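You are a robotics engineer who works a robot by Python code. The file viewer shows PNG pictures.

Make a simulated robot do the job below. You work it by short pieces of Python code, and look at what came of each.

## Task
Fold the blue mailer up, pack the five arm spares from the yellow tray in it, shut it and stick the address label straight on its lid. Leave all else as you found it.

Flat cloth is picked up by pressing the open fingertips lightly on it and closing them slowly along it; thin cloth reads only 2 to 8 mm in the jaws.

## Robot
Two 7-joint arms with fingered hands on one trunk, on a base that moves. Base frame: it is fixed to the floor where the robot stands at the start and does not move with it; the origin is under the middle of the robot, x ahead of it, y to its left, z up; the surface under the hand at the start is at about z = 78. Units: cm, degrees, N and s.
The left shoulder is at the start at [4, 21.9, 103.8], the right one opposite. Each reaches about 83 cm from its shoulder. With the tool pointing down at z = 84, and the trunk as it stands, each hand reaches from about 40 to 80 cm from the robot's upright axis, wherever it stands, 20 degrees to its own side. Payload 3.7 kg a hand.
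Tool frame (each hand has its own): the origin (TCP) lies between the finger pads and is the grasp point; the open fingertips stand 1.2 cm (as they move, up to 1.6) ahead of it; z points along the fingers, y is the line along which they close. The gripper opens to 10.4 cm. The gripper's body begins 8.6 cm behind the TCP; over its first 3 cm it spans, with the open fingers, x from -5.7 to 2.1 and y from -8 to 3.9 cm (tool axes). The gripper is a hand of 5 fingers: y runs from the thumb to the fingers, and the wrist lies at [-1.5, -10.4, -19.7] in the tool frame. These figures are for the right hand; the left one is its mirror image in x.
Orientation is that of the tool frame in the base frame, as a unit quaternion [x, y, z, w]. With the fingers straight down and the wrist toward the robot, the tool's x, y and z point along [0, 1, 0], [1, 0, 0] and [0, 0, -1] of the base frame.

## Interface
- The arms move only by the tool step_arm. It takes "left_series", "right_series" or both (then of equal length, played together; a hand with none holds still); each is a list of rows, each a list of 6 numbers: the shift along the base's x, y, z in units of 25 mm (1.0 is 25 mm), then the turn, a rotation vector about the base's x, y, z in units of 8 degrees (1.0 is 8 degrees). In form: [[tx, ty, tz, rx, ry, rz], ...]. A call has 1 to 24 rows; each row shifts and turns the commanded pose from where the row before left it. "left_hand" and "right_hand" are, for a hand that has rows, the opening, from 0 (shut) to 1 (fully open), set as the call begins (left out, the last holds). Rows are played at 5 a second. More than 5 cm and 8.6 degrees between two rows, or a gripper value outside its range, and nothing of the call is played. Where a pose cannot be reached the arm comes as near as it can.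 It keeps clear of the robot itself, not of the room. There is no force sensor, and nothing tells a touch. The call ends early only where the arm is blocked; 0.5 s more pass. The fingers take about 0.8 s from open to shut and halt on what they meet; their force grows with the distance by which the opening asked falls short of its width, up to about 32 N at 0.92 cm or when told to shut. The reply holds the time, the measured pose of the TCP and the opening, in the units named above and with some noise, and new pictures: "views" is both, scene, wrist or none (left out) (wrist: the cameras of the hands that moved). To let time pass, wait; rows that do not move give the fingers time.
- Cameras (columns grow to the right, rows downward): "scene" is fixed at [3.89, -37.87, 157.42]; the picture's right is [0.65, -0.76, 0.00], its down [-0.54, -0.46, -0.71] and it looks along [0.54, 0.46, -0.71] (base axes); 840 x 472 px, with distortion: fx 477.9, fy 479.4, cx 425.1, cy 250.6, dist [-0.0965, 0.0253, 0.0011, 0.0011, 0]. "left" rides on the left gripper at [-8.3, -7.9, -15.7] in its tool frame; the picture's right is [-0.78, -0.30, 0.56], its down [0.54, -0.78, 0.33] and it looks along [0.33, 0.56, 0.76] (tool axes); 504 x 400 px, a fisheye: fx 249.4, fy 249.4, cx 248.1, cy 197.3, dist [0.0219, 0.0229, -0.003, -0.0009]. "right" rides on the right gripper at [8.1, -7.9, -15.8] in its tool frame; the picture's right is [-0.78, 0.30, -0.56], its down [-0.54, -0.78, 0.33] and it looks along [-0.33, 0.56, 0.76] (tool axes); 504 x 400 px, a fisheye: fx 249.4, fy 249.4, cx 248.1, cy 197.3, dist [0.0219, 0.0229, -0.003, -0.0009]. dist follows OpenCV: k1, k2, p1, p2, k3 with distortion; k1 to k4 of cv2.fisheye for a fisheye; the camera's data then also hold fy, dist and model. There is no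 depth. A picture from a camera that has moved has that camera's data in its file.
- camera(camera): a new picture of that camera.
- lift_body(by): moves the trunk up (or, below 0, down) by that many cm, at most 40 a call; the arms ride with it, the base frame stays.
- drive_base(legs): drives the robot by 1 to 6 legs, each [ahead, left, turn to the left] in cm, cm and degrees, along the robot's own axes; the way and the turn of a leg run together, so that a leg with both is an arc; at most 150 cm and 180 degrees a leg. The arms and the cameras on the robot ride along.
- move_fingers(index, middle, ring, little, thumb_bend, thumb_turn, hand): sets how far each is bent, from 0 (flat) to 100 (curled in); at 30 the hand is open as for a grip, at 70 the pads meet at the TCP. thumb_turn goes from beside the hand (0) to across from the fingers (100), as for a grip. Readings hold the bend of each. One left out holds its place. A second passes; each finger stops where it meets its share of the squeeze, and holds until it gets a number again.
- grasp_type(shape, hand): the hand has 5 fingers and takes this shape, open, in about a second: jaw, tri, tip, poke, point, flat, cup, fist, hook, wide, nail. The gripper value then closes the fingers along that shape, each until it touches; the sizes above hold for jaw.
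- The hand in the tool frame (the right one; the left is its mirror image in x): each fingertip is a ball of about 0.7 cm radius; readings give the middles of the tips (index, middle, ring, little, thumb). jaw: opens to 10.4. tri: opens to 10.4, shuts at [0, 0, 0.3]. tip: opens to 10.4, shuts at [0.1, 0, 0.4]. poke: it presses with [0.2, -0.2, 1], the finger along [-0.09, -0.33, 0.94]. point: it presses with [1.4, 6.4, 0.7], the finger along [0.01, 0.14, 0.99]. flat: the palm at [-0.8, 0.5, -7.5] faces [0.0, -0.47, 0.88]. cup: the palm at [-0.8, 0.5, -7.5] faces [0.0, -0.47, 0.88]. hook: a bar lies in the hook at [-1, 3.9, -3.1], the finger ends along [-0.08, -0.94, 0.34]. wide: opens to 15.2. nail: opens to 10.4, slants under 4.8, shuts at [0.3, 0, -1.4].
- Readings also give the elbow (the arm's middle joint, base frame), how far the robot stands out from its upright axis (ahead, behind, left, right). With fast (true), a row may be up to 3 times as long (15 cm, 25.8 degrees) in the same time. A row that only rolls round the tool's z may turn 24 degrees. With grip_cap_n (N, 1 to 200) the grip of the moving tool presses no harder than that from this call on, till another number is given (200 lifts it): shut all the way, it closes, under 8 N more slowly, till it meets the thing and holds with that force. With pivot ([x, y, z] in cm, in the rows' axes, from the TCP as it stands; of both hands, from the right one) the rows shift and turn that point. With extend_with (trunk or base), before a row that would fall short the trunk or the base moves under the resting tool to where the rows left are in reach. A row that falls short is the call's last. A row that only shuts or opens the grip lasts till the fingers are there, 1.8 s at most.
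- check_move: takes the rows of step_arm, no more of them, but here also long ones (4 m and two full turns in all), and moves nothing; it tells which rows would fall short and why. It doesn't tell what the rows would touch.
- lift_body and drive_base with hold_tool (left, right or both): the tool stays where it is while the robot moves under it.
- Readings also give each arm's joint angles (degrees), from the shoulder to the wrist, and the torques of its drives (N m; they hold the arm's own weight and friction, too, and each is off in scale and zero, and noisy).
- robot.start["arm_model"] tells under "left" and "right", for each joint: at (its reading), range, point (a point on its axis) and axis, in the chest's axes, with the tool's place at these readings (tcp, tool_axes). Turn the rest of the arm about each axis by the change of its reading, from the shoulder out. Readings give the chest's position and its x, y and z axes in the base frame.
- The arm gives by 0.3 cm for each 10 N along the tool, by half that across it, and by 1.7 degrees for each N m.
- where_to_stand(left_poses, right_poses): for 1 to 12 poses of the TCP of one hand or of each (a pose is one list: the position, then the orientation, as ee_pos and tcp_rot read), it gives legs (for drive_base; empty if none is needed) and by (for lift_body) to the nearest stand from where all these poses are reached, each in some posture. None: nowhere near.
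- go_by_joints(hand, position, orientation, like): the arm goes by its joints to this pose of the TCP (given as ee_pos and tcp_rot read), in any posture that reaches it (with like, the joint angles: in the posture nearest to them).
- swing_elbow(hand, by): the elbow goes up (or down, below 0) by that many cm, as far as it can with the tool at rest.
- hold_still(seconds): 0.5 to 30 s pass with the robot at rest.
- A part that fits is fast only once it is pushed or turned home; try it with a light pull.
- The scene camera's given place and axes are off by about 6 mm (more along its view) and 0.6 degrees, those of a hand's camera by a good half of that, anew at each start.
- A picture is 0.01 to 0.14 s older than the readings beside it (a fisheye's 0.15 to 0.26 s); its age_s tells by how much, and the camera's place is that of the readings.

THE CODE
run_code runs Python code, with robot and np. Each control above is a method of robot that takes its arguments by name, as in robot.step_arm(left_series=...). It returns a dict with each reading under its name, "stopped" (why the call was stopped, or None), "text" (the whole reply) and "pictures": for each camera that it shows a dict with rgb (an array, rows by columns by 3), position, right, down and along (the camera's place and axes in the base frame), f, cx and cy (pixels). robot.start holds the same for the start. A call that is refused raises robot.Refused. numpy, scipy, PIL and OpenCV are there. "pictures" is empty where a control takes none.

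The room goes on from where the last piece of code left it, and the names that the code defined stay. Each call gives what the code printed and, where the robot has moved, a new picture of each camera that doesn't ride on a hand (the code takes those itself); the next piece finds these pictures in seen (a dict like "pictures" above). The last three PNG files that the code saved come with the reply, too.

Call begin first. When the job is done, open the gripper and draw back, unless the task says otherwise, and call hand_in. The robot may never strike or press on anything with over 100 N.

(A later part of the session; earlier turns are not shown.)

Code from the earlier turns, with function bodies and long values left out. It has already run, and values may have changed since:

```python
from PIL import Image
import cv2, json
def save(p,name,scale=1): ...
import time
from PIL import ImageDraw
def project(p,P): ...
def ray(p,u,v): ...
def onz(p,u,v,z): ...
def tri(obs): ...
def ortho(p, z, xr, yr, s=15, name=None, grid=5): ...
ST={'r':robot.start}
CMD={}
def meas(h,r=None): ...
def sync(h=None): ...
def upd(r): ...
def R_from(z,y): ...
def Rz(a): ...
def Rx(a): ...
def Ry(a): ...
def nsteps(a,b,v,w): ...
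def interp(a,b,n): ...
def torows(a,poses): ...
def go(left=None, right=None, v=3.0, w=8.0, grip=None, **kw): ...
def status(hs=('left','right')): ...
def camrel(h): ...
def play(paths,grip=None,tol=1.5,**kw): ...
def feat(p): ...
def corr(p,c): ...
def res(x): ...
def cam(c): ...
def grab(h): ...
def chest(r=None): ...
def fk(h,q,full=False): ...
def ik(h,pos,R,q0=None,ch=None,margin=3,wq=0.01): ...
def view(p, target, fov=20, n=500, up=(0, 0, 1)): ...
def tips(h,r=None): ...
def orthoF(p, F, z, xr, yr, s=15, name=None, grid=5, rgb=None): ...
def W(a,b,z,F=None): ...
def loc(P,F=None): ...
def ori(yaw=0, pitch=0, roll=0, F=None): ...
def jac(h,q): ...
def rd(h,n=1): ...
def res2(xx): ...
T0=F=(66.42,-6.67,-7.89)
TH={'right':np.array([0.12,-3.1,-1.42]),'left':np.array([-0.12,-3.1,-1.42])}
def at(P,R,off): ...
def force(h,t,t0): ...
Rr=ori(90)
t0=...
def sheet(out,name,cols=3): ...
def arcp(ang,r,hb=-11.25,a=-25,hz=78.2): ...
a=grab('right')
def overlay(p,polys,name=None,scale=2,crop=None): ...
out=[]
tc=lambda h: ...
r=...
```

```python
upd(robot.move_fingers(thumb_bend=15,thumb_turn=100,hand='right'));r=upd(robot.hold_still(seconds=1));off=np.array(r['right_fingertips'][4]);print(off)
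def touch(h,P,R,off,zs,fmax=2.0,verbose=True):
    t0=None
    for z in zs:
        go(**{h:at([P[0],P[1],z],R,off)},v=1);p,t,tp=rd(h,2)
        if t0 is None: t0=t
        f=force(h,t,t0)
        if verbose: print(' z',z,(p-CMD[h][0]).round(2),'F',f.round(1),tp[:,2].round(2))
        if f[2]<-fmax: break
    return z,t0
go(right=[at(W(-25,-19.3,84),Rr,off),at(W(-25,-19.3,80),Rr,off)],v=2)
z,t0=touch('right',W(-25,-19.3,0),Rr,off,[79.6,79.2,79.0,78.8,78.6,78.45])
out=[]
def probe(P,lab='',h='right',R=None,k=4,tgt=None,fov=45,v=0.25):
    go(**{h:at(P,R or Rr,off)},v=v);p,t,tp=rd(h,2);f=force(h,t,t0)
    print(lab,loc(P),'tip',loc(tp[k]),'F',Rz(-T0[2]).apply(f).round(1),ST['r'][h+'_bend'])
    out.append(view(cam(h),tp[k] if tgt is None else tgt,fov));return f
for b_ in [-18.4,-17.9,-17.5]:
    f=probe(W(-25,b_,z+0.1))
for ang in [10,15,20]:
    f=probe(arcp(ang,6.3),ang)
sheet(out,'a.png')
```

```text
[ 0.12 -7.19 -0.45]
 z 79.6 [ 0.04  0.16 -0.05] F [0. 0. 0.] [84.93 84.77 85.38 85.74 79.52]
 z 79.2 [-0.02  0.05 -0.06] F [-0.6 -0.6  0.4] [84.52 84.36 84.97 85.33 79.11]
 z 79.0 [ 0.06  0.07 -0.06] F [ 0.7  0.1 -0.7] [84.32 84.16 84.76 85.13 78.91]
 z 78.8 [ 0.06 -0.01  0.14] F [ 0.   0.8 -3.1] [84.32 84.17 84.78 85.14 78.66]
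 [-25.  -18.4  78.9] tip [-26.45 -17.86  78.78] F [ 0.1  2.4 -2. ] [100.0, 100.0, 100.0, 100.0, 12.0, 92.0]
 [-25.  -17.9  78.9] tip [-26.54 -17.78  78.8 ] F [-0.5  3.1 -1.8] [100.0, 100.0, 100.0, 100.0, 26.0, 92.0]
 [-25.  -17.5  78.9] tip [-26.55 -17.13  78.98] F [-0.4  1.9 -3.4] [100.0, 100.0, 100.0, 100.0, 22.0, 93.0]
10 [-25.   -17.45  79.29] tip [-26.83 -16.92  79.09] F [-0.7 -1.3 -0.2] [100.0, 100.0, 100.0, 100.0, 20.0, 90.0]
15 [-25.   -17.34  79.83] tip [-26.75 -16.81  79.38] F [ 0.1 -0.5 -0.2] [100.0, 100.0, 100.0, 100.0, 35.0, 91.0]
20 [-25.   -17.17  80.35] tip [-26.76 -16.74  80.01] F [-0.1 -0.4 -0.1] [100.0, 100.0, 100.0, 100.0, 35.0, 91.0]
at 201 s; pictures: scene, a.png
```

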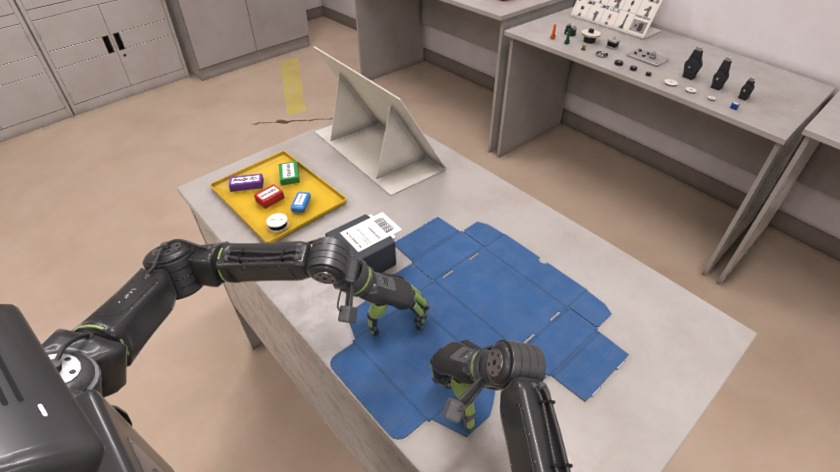

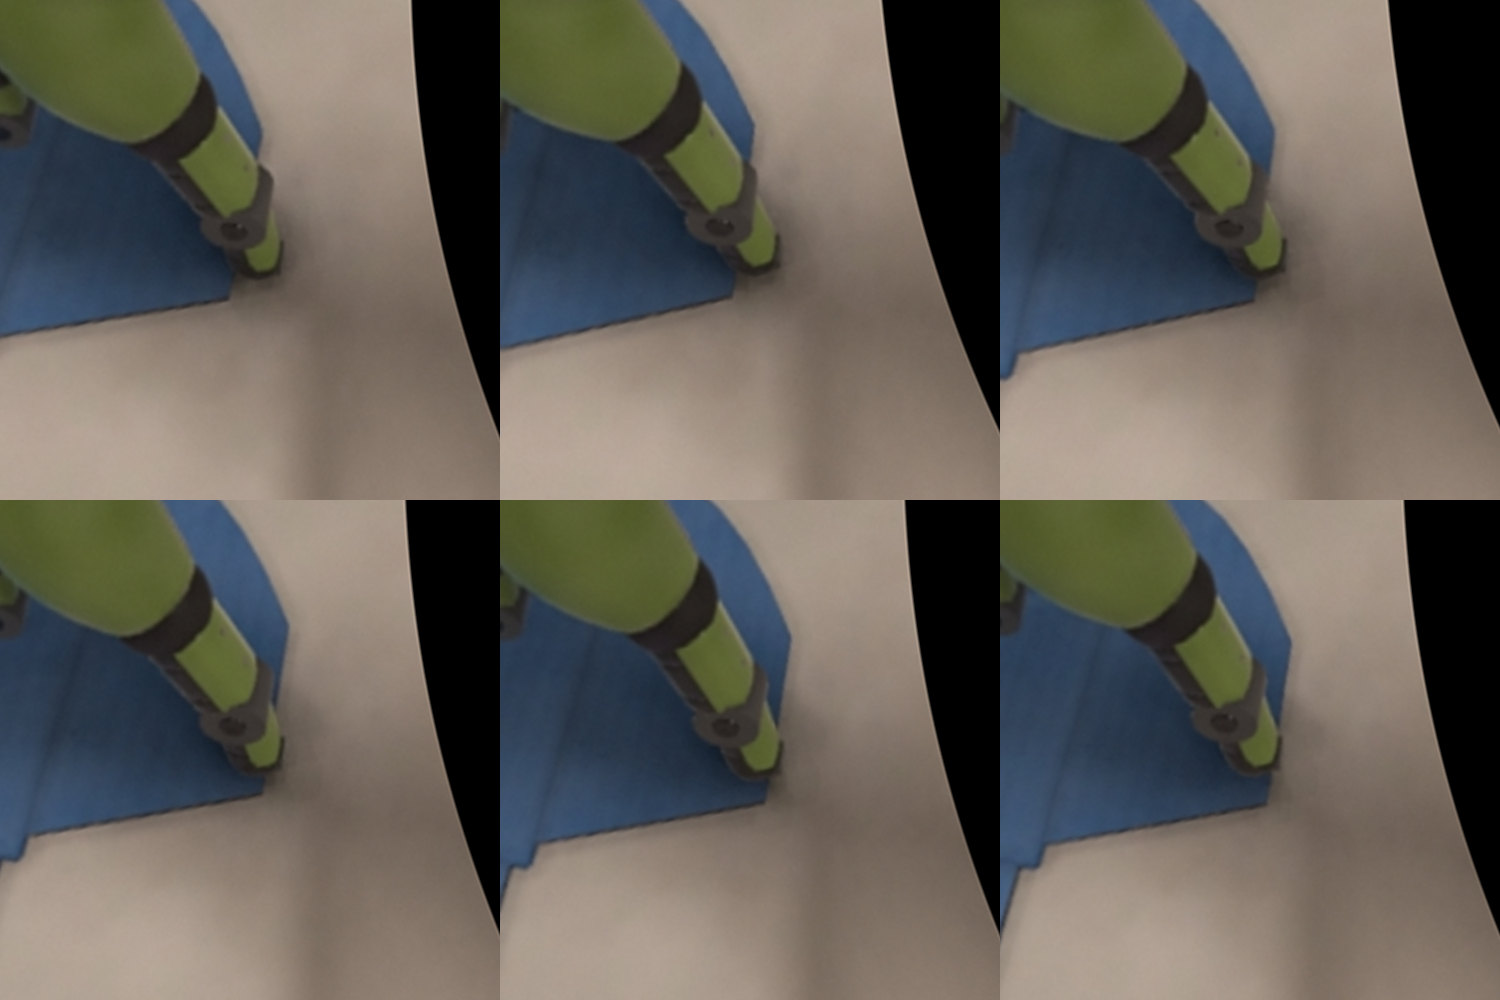

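```python
def scoop_shape(h,g=0.45,fing=0):
    upd(robot.grasp_type(shape='nail',hand=h))
    go(**{h:[(None,None)]*4},grip={h:g})
    upd(robot.move_fingers(index=fing,middle=fing,ring=fing,little=fing,hand=h))
    r=upd(robot.hold_still(seconds=1.5));print(h,r[h+'_bend'],r[h+'_fingertips'])
go(right=(CMD['right'][0]+[0,0,6],None))
scoop_shape('right');off=TH['right']
go(left=(W(-22.5,7.5,78.7),None))
Rr=ori(90,3)
go(right=[at(W(-25,-19.3,84),Rr,off),at(W(-25,-19.3,80),Rr,off)],v=2)
z,t0=touch('right',W(-25,-19.3,0),Rr,off,[79.4,79.0,78.8,78.6,78.45],3)
out=[]
for b_ in [-18.2,-17.7,-17.3,-17.0]:
    f=probe(W(-25,b_,z))
    if f[1]>12: break
sheet(out,'a.png')
```

```text
right [2.0, 21.0, 26.0, 36.0, 39.0, 100.0] [[1.15, 9.39, -2.27], [-1.01, 7.58, -0.75], [-2.96, 6.54, -1.21], [-4.74, 5.3, -2.7], [0.1, -3.14, -1.5]]
 z 79.4 [ 0.01 -0.05 -0.12] F [0. 0. 0.] [80.99 80.51 81.   82.04 79.35]
 z 79.0 [ 0.04  0.01 -0.12] F [ 0.4 -0.  -0.2] [80.59 80.11 80.6  81.64 78.95]
 z 78.8 [-0.01  0.21 -0.02] F [ 0.7 -0.1 -1.6] [80.48 80.01 80.51 81.55 78.85]
 z 78.6 [0.01 0.18 0.15] F [ 1.4  0.7 -4.6] [80.43 79.96 80.47 81.52 78.82]
 [-25.  -18.2  78.6] tip [-24.87 -18.17  78.76] F [ 0.6  2.3 -5.1] [1.0, 0.0, 0.0, 1.0, 39.0, 100.0]
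 [-25.  -17.7  78.6] tip [-24.91 -17.82  78.73] F [ 0.7  3.9 -5.4] [1.0, 0.0, 0.0, 1.0, 39.0, 100.0]
 [-25.  -17.3  78.6] tip [-24.85 -17.87  78.87] F [ 1.2  9.3 -7.5] [1.0, 0.0, 0.0, 1.0, 38.0, 100.0]
 [-25.  -17.   78.6] tip [-24.87 -17.75  78.81] F [ 1.6 12.3 -8. ] [1.0, 0.0, 0.0, 1.0, 38.0, 100.0]
at 224 s; pictures: scene, a.png
```

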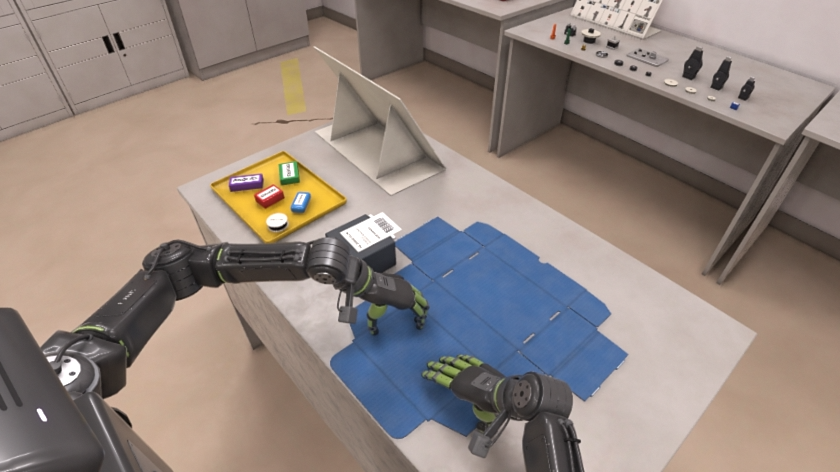

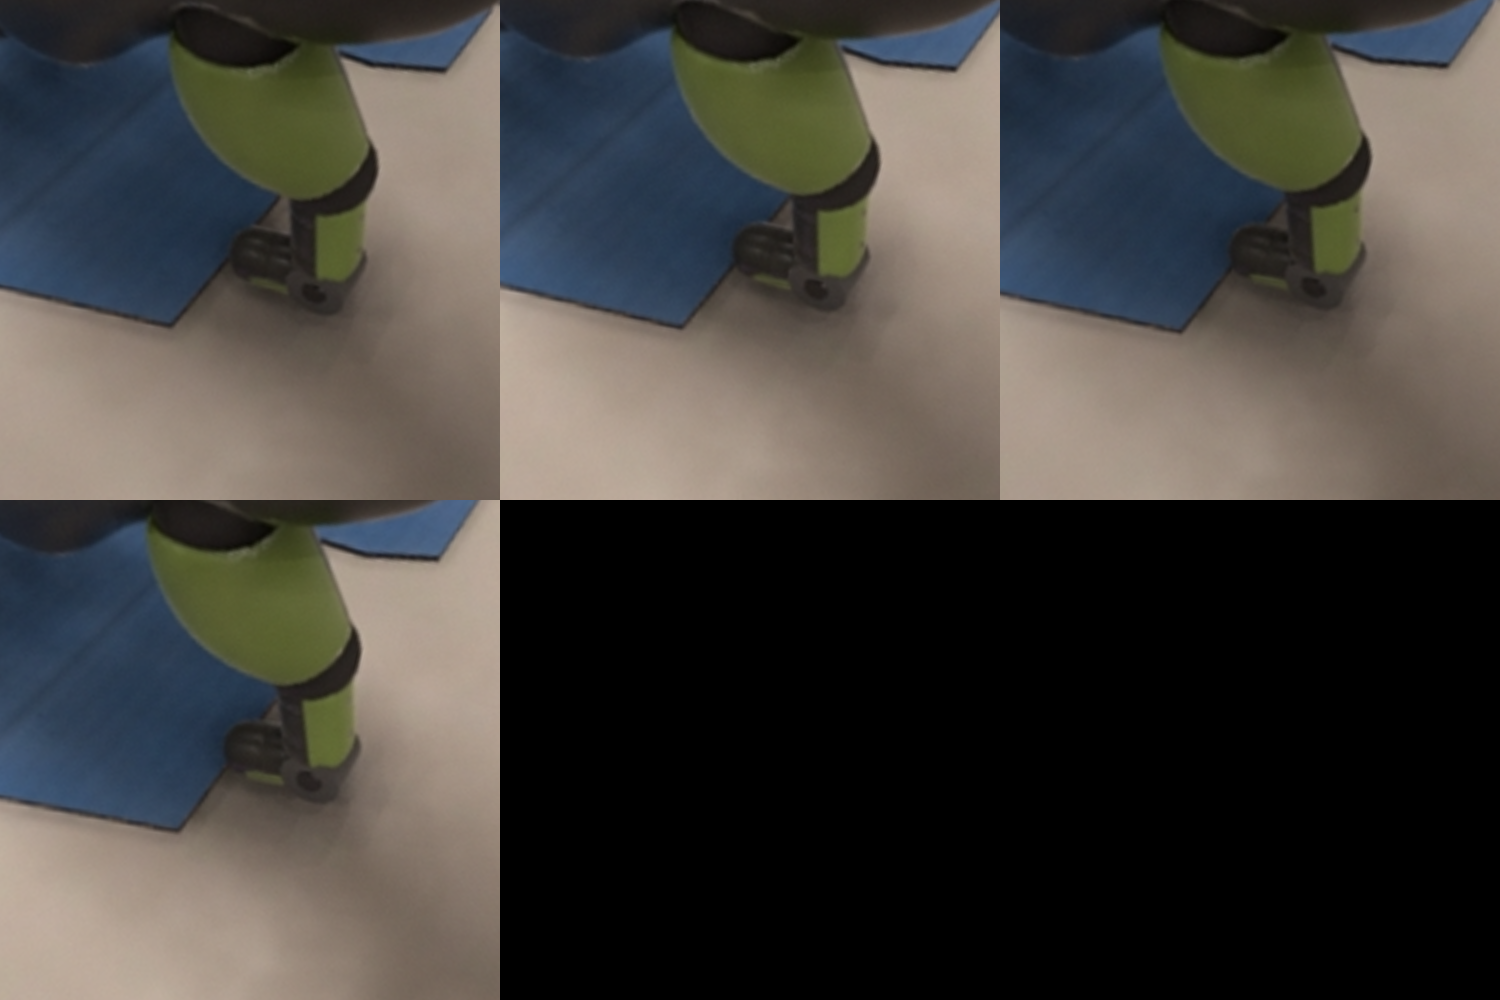

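```python
NC={h:TH[h]+[0,0.2,0.65] for h in TH}
off=NC['right'];out=[]
for ang in [4,10,16,22,28,34,40,46]:
    R_=ori(90,3+0.6*ang)
    f=probe(arcp(ang,5.65,hz=78.15),ang,R=R_,fov=55)
    if np.linalg.norm(f)<1.5: break
sheet(out,'a.png')
```

```text
4 [-25.   -16.89  78.54] tip [-24.97 -17.82  78.82] F [ 0.6  6.9 -0.6] [1.0, 0.0, 0.0, 1.0, 38.0, 100.0]
10 [-25.   -16.81  79.13] tip [-24.88 -17.75  79.37] F [ 0.1  7.  -0.2] [1.0, 0.0, 0.0, 1.0, 38.0, 100.0]
16 [-25.   -16.68  79.71] tip [-24.83 -17.66  79.88] F [ 0.1  8.9 -0.2] [1.0, 0.0, 0.0, 1.0, 38.0, 100.0]
22 [-25.   -16.49  80.27] tip [-24.99 -17.53  80.43] F [ 0.3  9.1 -0.9] [1.0, 0.0, 0.0, 1.0, 38.0, 100.0]
28 [-25.   -16.24  80.8 ] tip [-24.98 -17.31  81.18] F [-0.3  8.7 -1.3] [1.0, 0.0, 0.0, 1.0, 38.0, 100.0]
34 [-25.   -15.93  81.31] tip [-25.08 -16.78  81.54] F [-0.1  6.5 -1.6] [1.0, 0.0, 0.0, 1.0, 38.0, 100.0]
40 [-25.   -15.58  81.78] tip [-24.93 -16.54  82.05] F [-0.8  7.4 -2.7] [1.0, 0.0, 0.0, 1.0, 38.0, 100.0]
46 [-25.   -15.17  82.21] tip [-24.94 -15.96  82.64] F [-1.2  5.9 -3.9] [1.0, 0.0, 0.0, 1.0, 38.0, 100.0]
at 241 s; pictures: scene, a.png
```

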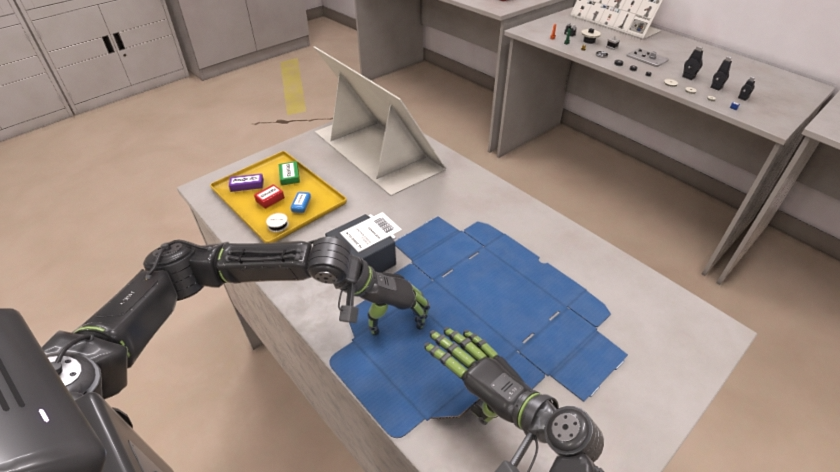

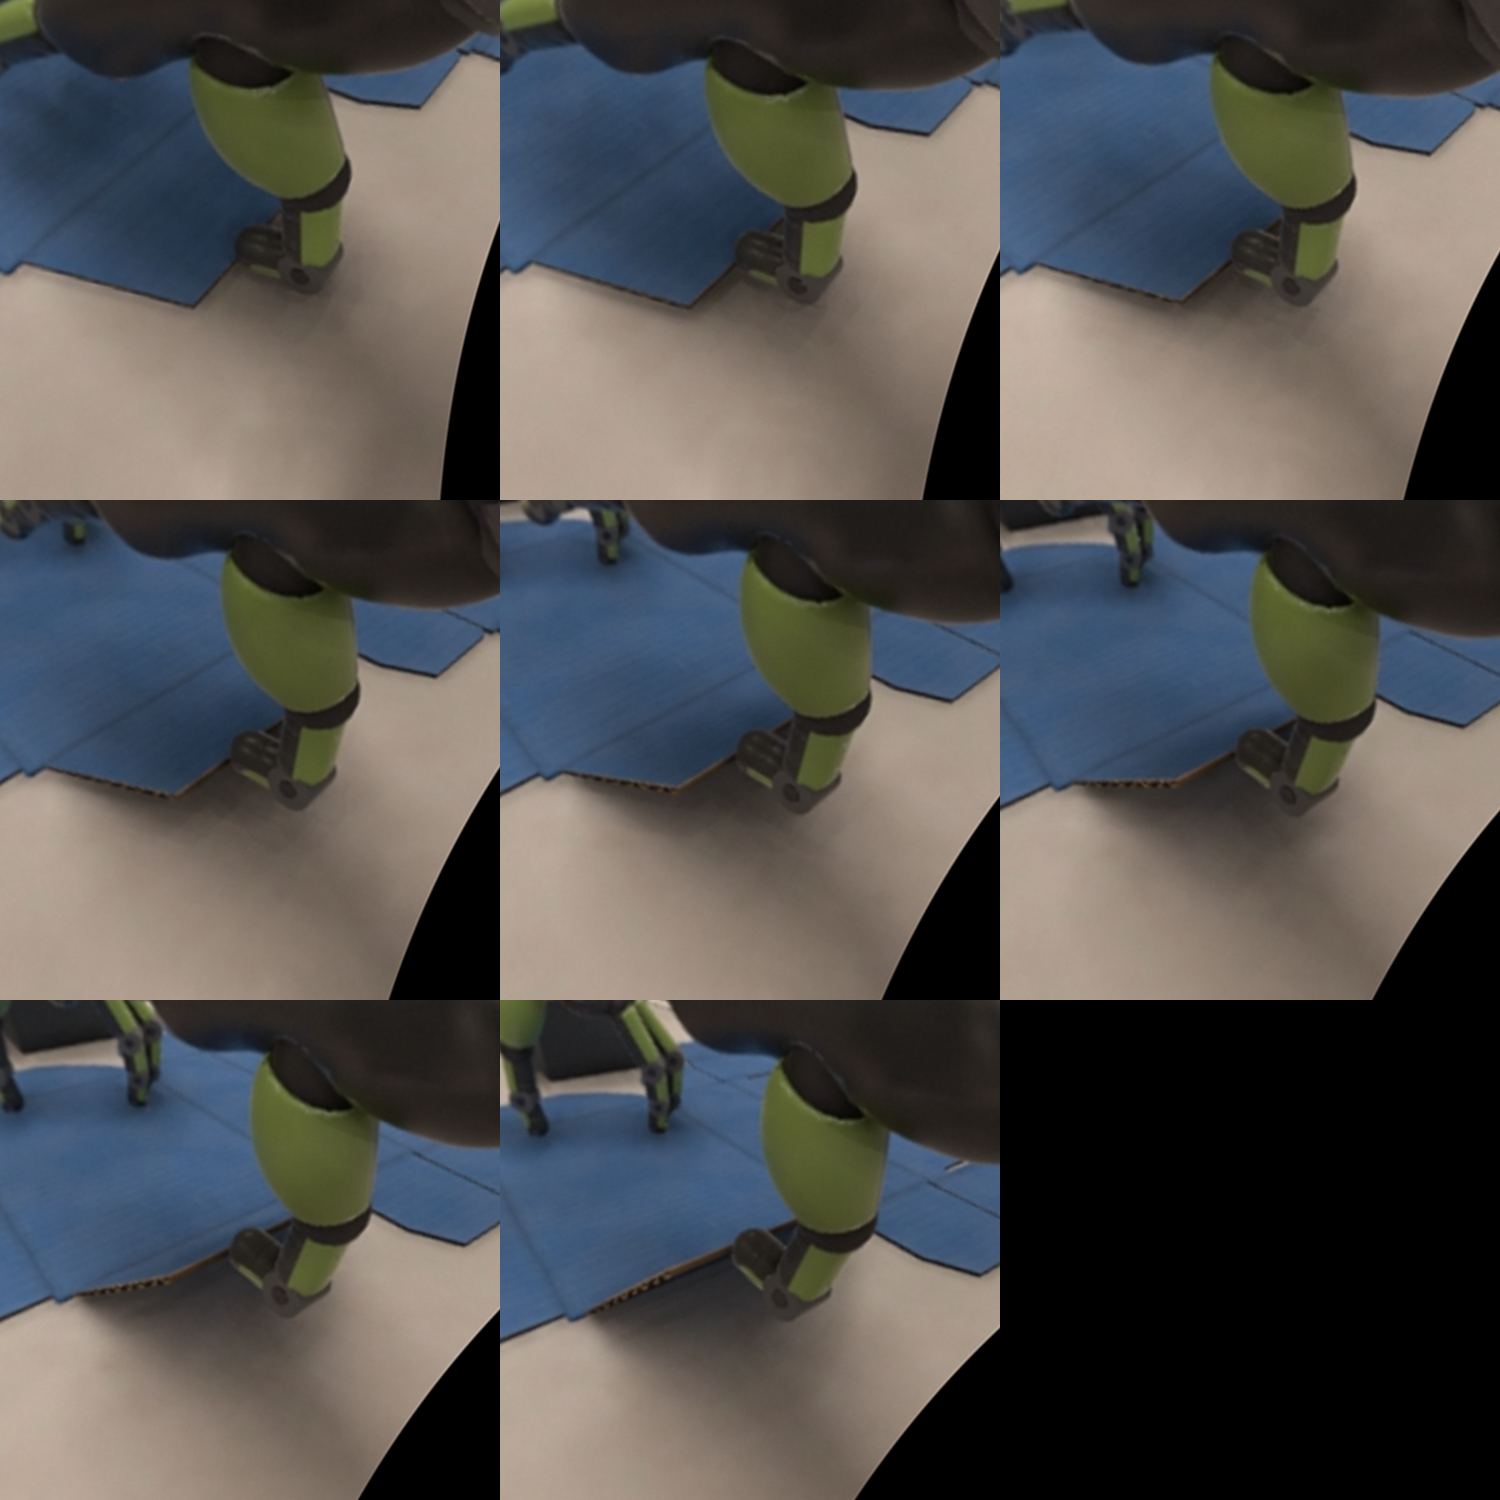

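```python
go(right=at(arcp(40,9.5),ori(90,20),off),v=0.5)
a=grab('right')
def lidflapR(g): return [W(-30,-11.25,78.2),arcp(g,6.4,a=-27.8),arcp(g,6.4,a=-22.2)]
overlay(a,[lidflapR(g) for g in (0,10,20,30,40)],'b.png',4,(130,160,340,360))
```

```text
at 244 s; pictures: scene, b.png
```

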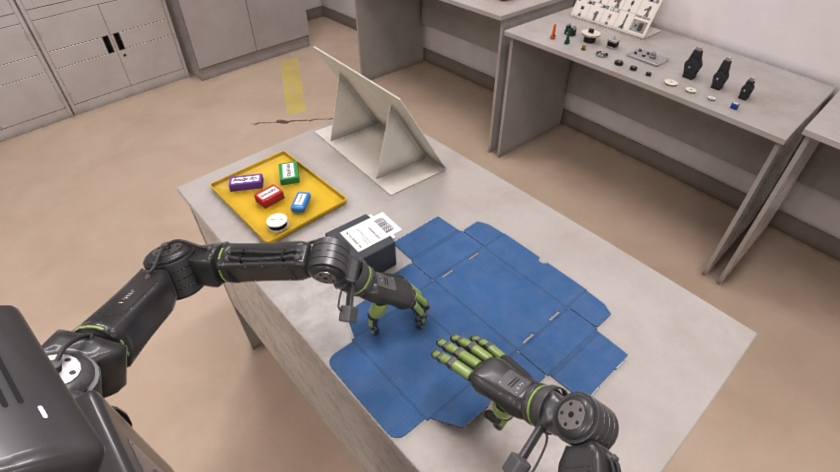

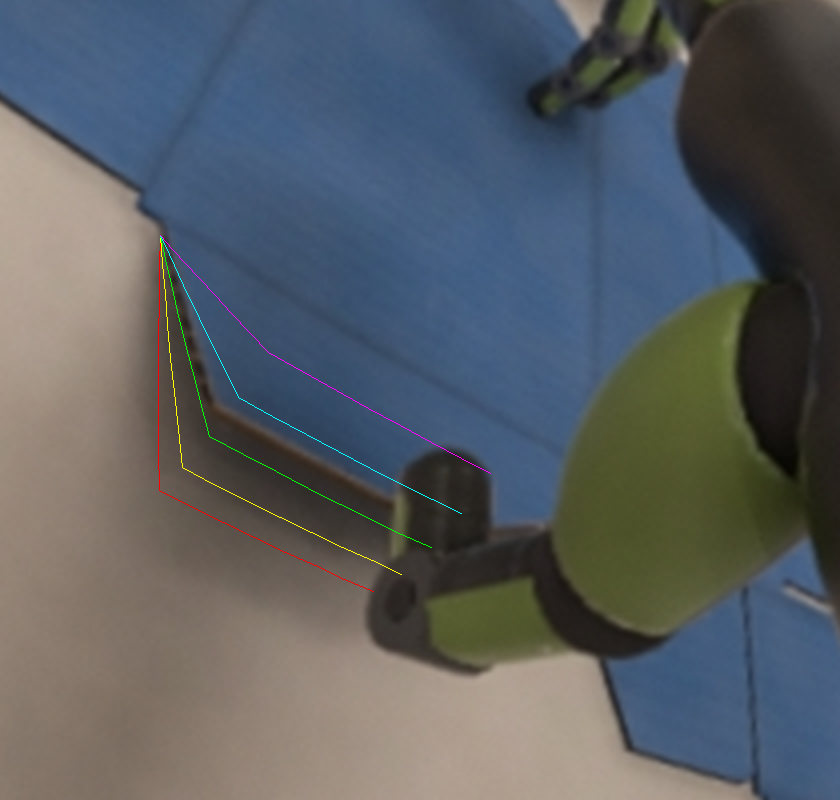

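```python
Rl=ori(-10)
go(left=[(W(-22.5,7.5,82),None),(W(-22.8,9.3,82),Rl),(W(-22.8,9.3,79.0),Rl)],v=2)
off=TH['right'];Rr=ori(90,5);hb=-10.9
go(right=[at(W(-25,-19.5,81),Rr,off),at(W(-25,-19,79.2),Rr,off),at(W(-25,-16,79.2),Rr,off)],v=1.5)
_,t0,_=rd('right',2);out=[]
for ang in [30,50,70,90,106]:
    go(right=at(arcp(ang-10,5.2,hb),Rr,off),v=1)
    f=probe(arcp(ang,5.2,hb),ang,fov=60,v=1)
go(right=[at(arcp(90,5.2,hb),Rr,off),at(arcp(60,6,hb),Rr,off),at(arcp(50,12,hb),Rr,off)],v=1)
a=grab('right');b=cam('left')
sheet(out,'a.png')
def lidflapR(g): return [W(-30,hb,78.2),arcp(g,6.4,hb,a=-27.8),arcp(g,6.4,hb,a=-22.2)]
overlay(a,[lidflapR(g) for g in (70,80,90,100,110)],'b.png',4,(130,140,340,340))
overlay(b,[lidflapR(g) for g in (70,80,90,100,110)],'c.png',3)
```

```text
30 [-25.  -15.4  80.8] tip [-24.95 -15.29  80.68] F [0.8 0.7 0.9] [1.0, 0.0, 0.0, 1.0, 39.0, 100.0]
50 [-25.   -14.24  82.18] tip [-24.96 -14.23  81.93] F [0.8 2.3 0.9] [1.0, 0.0, 0.0, 1.0, 38.0, 100.0]
70 [-25.   -12.68  83.09] tip [-25.06 -12.7   82.83] F [1.1 2.2 1.1] [1.0, 0.0, 0.0, 1.0, 38.0, 100.0]
90 [-25.  -10.9  83.4] tip [-25.06 -10.88  83.26] F [1.5 2.7 0.1] [1.0, 0.0, 0.0, 1.0, 39.0, 100.0]
106 [-25.    -9.47  83.2 ] tip [-25.07  -9.41  83.  ] F [1.2 2.1 0. ] [1.0, 0.0, 0.0, 1.0, 38.0, 100.0]
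at 265 s; pictures: scene, a.png, b.png, c.png
```

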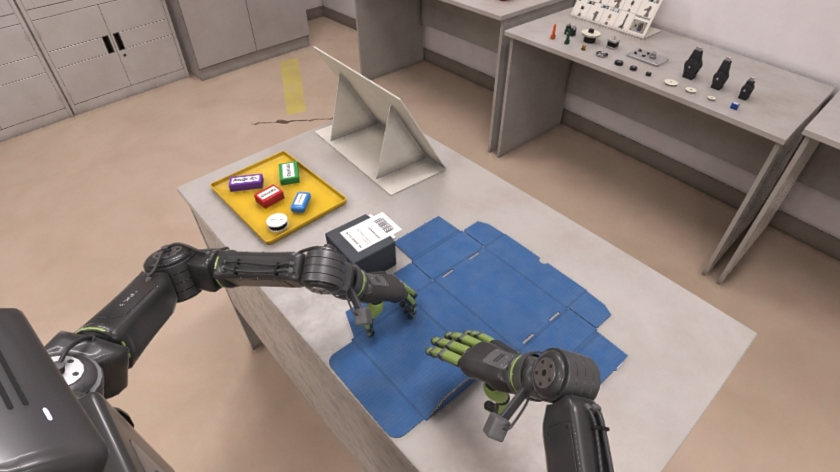

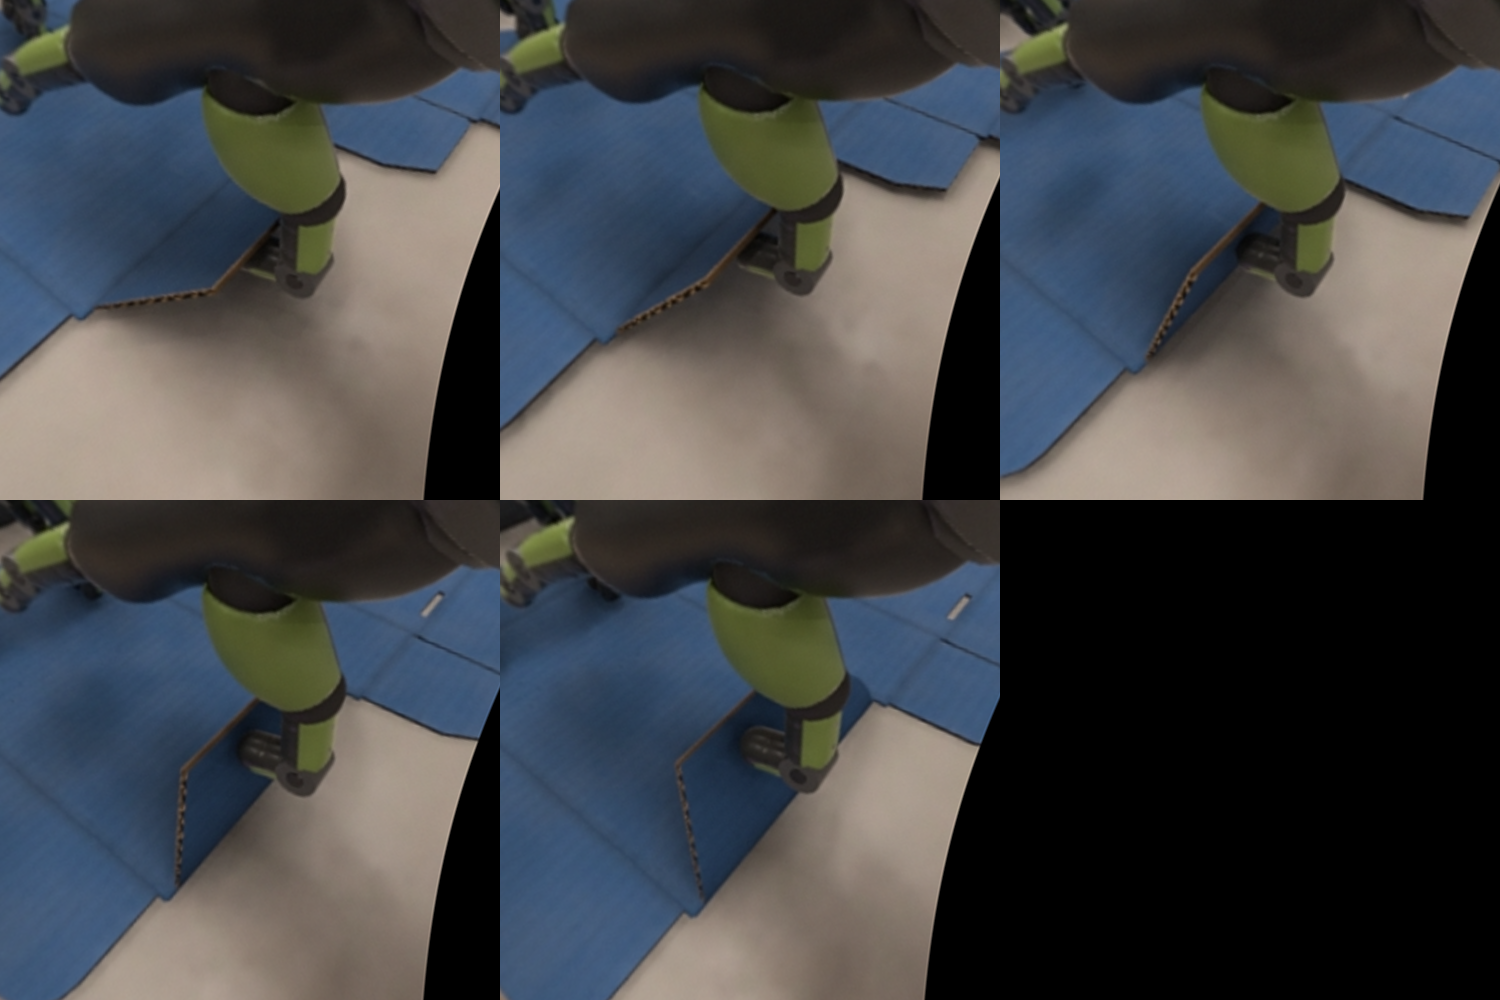

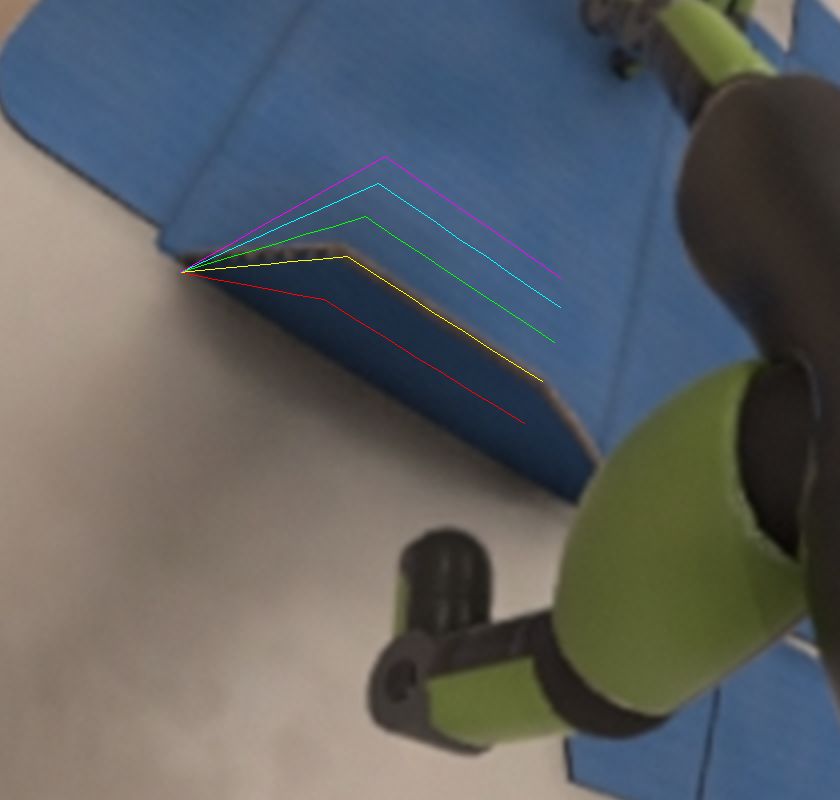

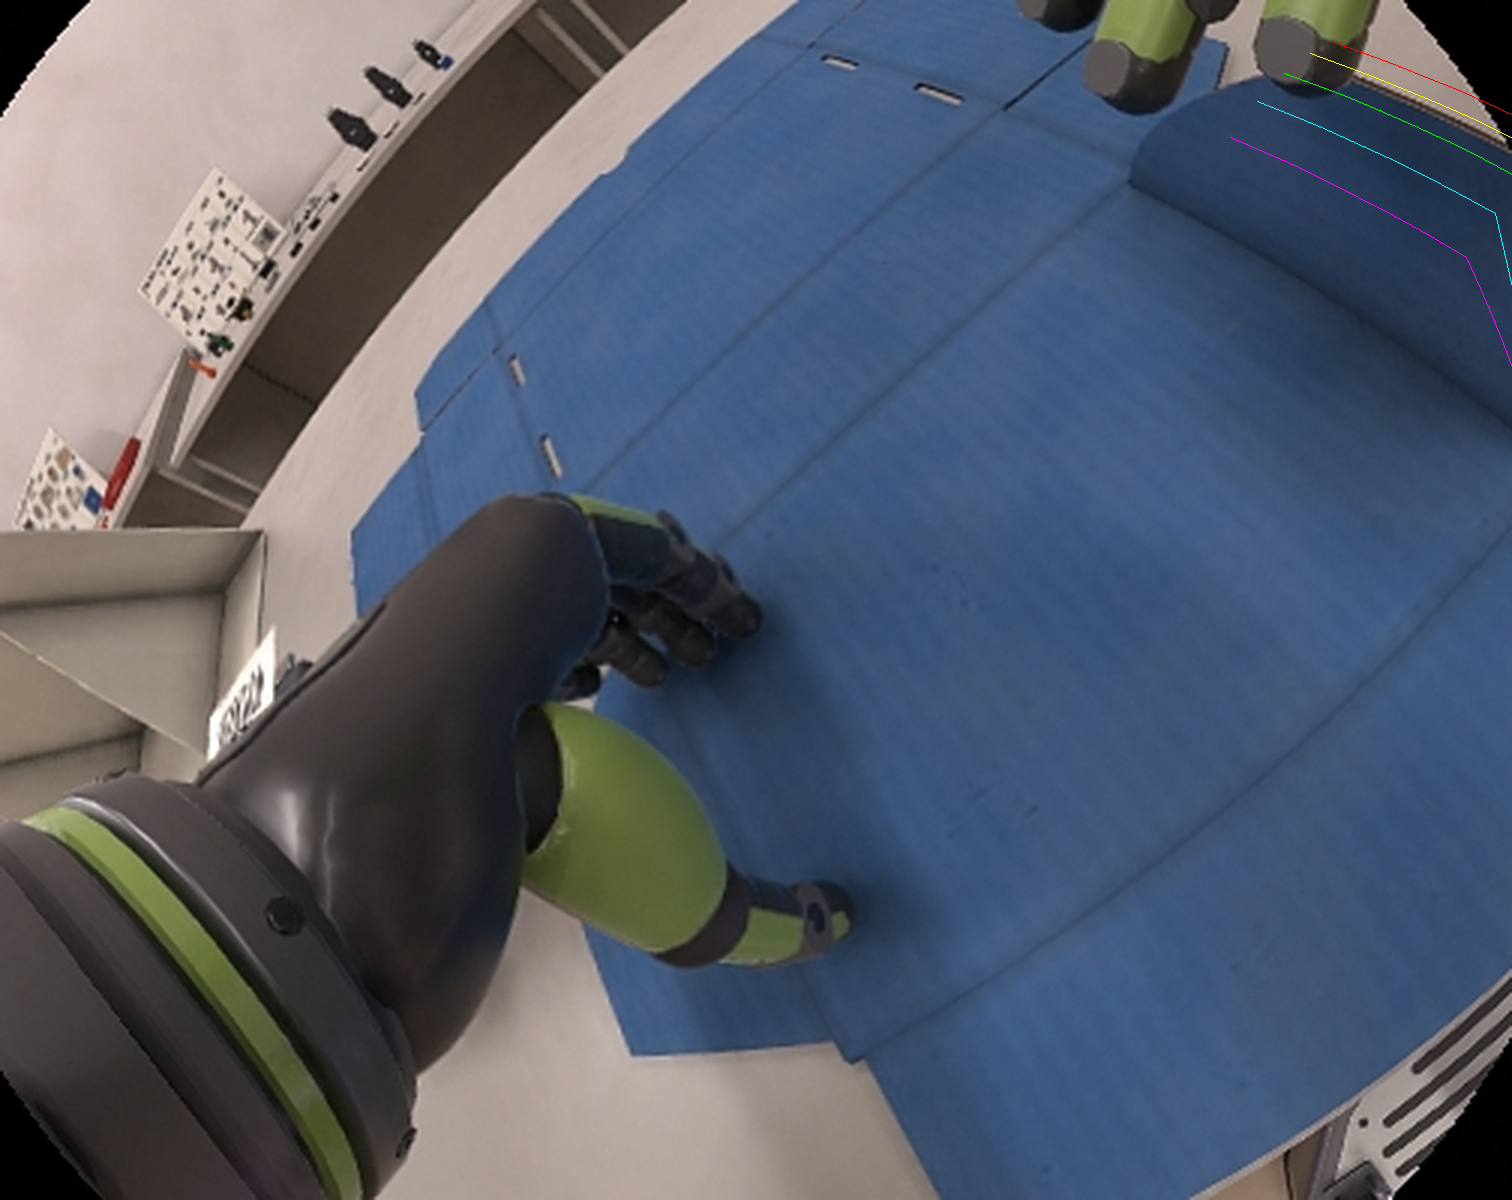

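```python
from scipy.optimize import minimize
go(right=(W(-25,-30,97),ori(50)),left=(W(-22.8,9.3,84),None))
go(left=(W(-22,20,101),ori(-30)))
Z0=78.2
def Tm(R=None,t=(0,0,0)):
    M=np.eye(4);M[:3,3]=t
    if R is not None: M[:3,:3]=R.as_matrix()
    return M
def child(M,yaw,dist,ang,ofs=0):
    # child frame: x outward along the panel, y along the hinge, z inner face normal
    return M@Tm(t=(ofs,0,0))@Tm(Rz(yaw))@Tm(t=(dist,0,0))@Tm(Ry(-ang))
def rect(s,w,s0=0): return [(s0,-w),(s,-w),(s,w),(s0,w)]
EAR=[(0,0.45),(7.0,0.45),(7.45,0.85),(7.45,5.6),(4.85,6.82),(0,7.08)]
LF=[(0,0.35),(1.0,0.55),(2.2,1.1),(3.9,2.5),(5.2,4.5),(6.4,6.9),(6.4,12.5),(0,14.7)]
TUCK=[(0,-10.75),(4.5,-10.75),(5.6,-10.45),(6.4,-9.65),(6.7,-8.55),(6.7,8.55),(6.4,9.65),(5.6,10.45),(4.5,10.75),(0,10.75)]
B=dict(a=0.,b=0.,yaw=0.,front=0,back=0,lid=0,tuck=0,lfL=0,lfR=80,efL=0,efR=0,ebL=0,ebR=0,oL=0,sL=0,iL=0,oR=0,sR=0,iR=0)
def BF(B=None):
    B=B or globals()['B'];p=W(B['a'],B['b'],0);return (p[0],p[1],T0[2]+B['yaw'])
def frames(B):
    f=BF(B);M=Tm(Rz(f[2]),(f[0],f[1],Z0));o={}
    o['base']=(M,rect(7.9,12.35,-7.9))
    Fm=child(M,0,7.9,B['front']);o['front']=(Fm,rect(7.35,12.05))
    o['efL']=(child(Fm,90,12.05,B['efL']),[(e,-s) for e,s in EAR]);o['efR']=(child(Fm,-90,12.05,B['efR']),EAR)
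    Bm=child(M,180,7.9,B['back']);o['back']=(Bm,rect(7.4,12.05))
    o['ebR']=(child(Bm,90,12.05,B['ebR']),[(e,-s) for e,s in EAR]);o['ebL']=(child(Bm,-90,12.05,B['ebL']),EAR)
    Lm=child(Bm,0,7.4,B['lid']);o['lid']=(Lm,rect(15.4,11.25))
    o['lfR']=(child(Lm,90,11.25,B['lfR']),[(e,-s) for e,s in LF]);o['lfL']=(child(Lm,-90,11.25,B['lfL']),LF)
    o['tuck']=(child(Lm,0,15.4,B['tuck']),TUCK)
    for k,y in (('L',90),('R',-90)):
        O=child(M,y,12.35,B['o'+k]);o['o'+k]=(O,rect(7.3,7.95))
        S=child(O,0,7.3,B['s'+k]);o['s'+k]=(S,rect(0.75,7.6))
        I=child(S,0,0.75,B['i'+k]);o['i'+k]=(I,[(0,-7.6),(7.1,-7.35),(7.1,7.35),(0,7.6)])
    return o
def polys(B):
    o={}
    for k,(M,P) in frames(B).items():
        P=np.array(list(P)+[P[0]],float);o[k]=P@M[:3,:2].T+M[:3,3]
    return o
def dens(P,n=4): return np.concatenate([P[k]+(P[k+1]-P[k])*np.linspace(0,1,n,endpoint=False)[:,None] for k in range(len(P)-1)])
def masks(p):
    im=p['rgb'].astype(float);bl=(im[...,2]-im[...,0])/(im.sum(-1)+30);br=im.mean(-1)
    blue=np.clip((bl+0.02)/0.2,0,1)
    ok=((bl>0.12)&(br>35))|((br>85)&(im[...,2]>0.72*im[...,1]))
    return blue,ok
def silh(p,B,ss=2):
    h,w=p['rgb'].shape[:2];m=np.zeros((h*ss,w*ss),np.uint8)
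    for P in polys(B).values():
        uv=project(p,dens(P));uv=uv[uv[:,0]>-900]
        if len(uv)>2: cv2.fillPoly(m,[np.round(((uv+0.5)*ss-0.5)*16).astype(np.int32)],255,cv2.LINE_8,4)
    return cv2.resize(m,(w,h),interpolation=cv2.INTER_AREA)/255.
def fit(ps,keys,B0=None,verbose=True):
    B0=dict(B0 or B);ms=[masks(p) for p in ps]
    sc=np.array([0.5 if k in('a','b') else 1.5 if k=='yaw' else 6 for k in keys])
    def cost(x):
        b=dict(B0);b.update({k:B0[k]+x[i]*sc[i] for i,k in enumerate(keys)})
        return sum((((silh(p,b)-bl)**2)*ok).sum() for p,(bl,ok) in zip(ps,ms))
    x=np.zeros(len(keys));c=cost(x);c0=c
    for st in [2,1,0.5,0.25,0.1]:
        for it in range(12):
            imp=False
            for i in range(len(keys)):
                for sg in(1,-1):
                    y=x.copy();y[i]+=sg*st;cy=cost(y)
                    if cy<c-0.5: x,c,imp=y,cy,True;break
            if not imp: break
    b=dict(B0);b.update({k:round(float(B0[k]+x[i]*sc[i]),2) for i,k in enumerate(keys)})
    if verbose: print('fit',{k:b[k] for k in keys},round(c0),round(c))
    return b
def show(p,name,b=None,scale=2,crop=None):
    return overlay(p,list(polys(b or B).values()),name,scale,crop)
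SC=(280,170,760,472)
s_=cam('scene');t_=time.time();B=fit([s_],['a','b','yaw']);print(time.time()-t_)
l_=grab('left');r_=cam('right');B=fit([l_,r_],['a','b','yaw','lfR'])
show(s_,'a.png',scale=3,crop=SC);show(l_,'b.png');show(r_,'c.png')
```

```text
fit {'a': 0.05, 'b': 0.17, 'yaw': -0.75} 1716 1269
0.7419893741607666
fit {'a': 0.0, 'b': 0.12, 'yaw': -0.75, 'lfR': 83.6} 1417 1363
at 270 s; pictures: scene, a.png, b.png, c.png
```

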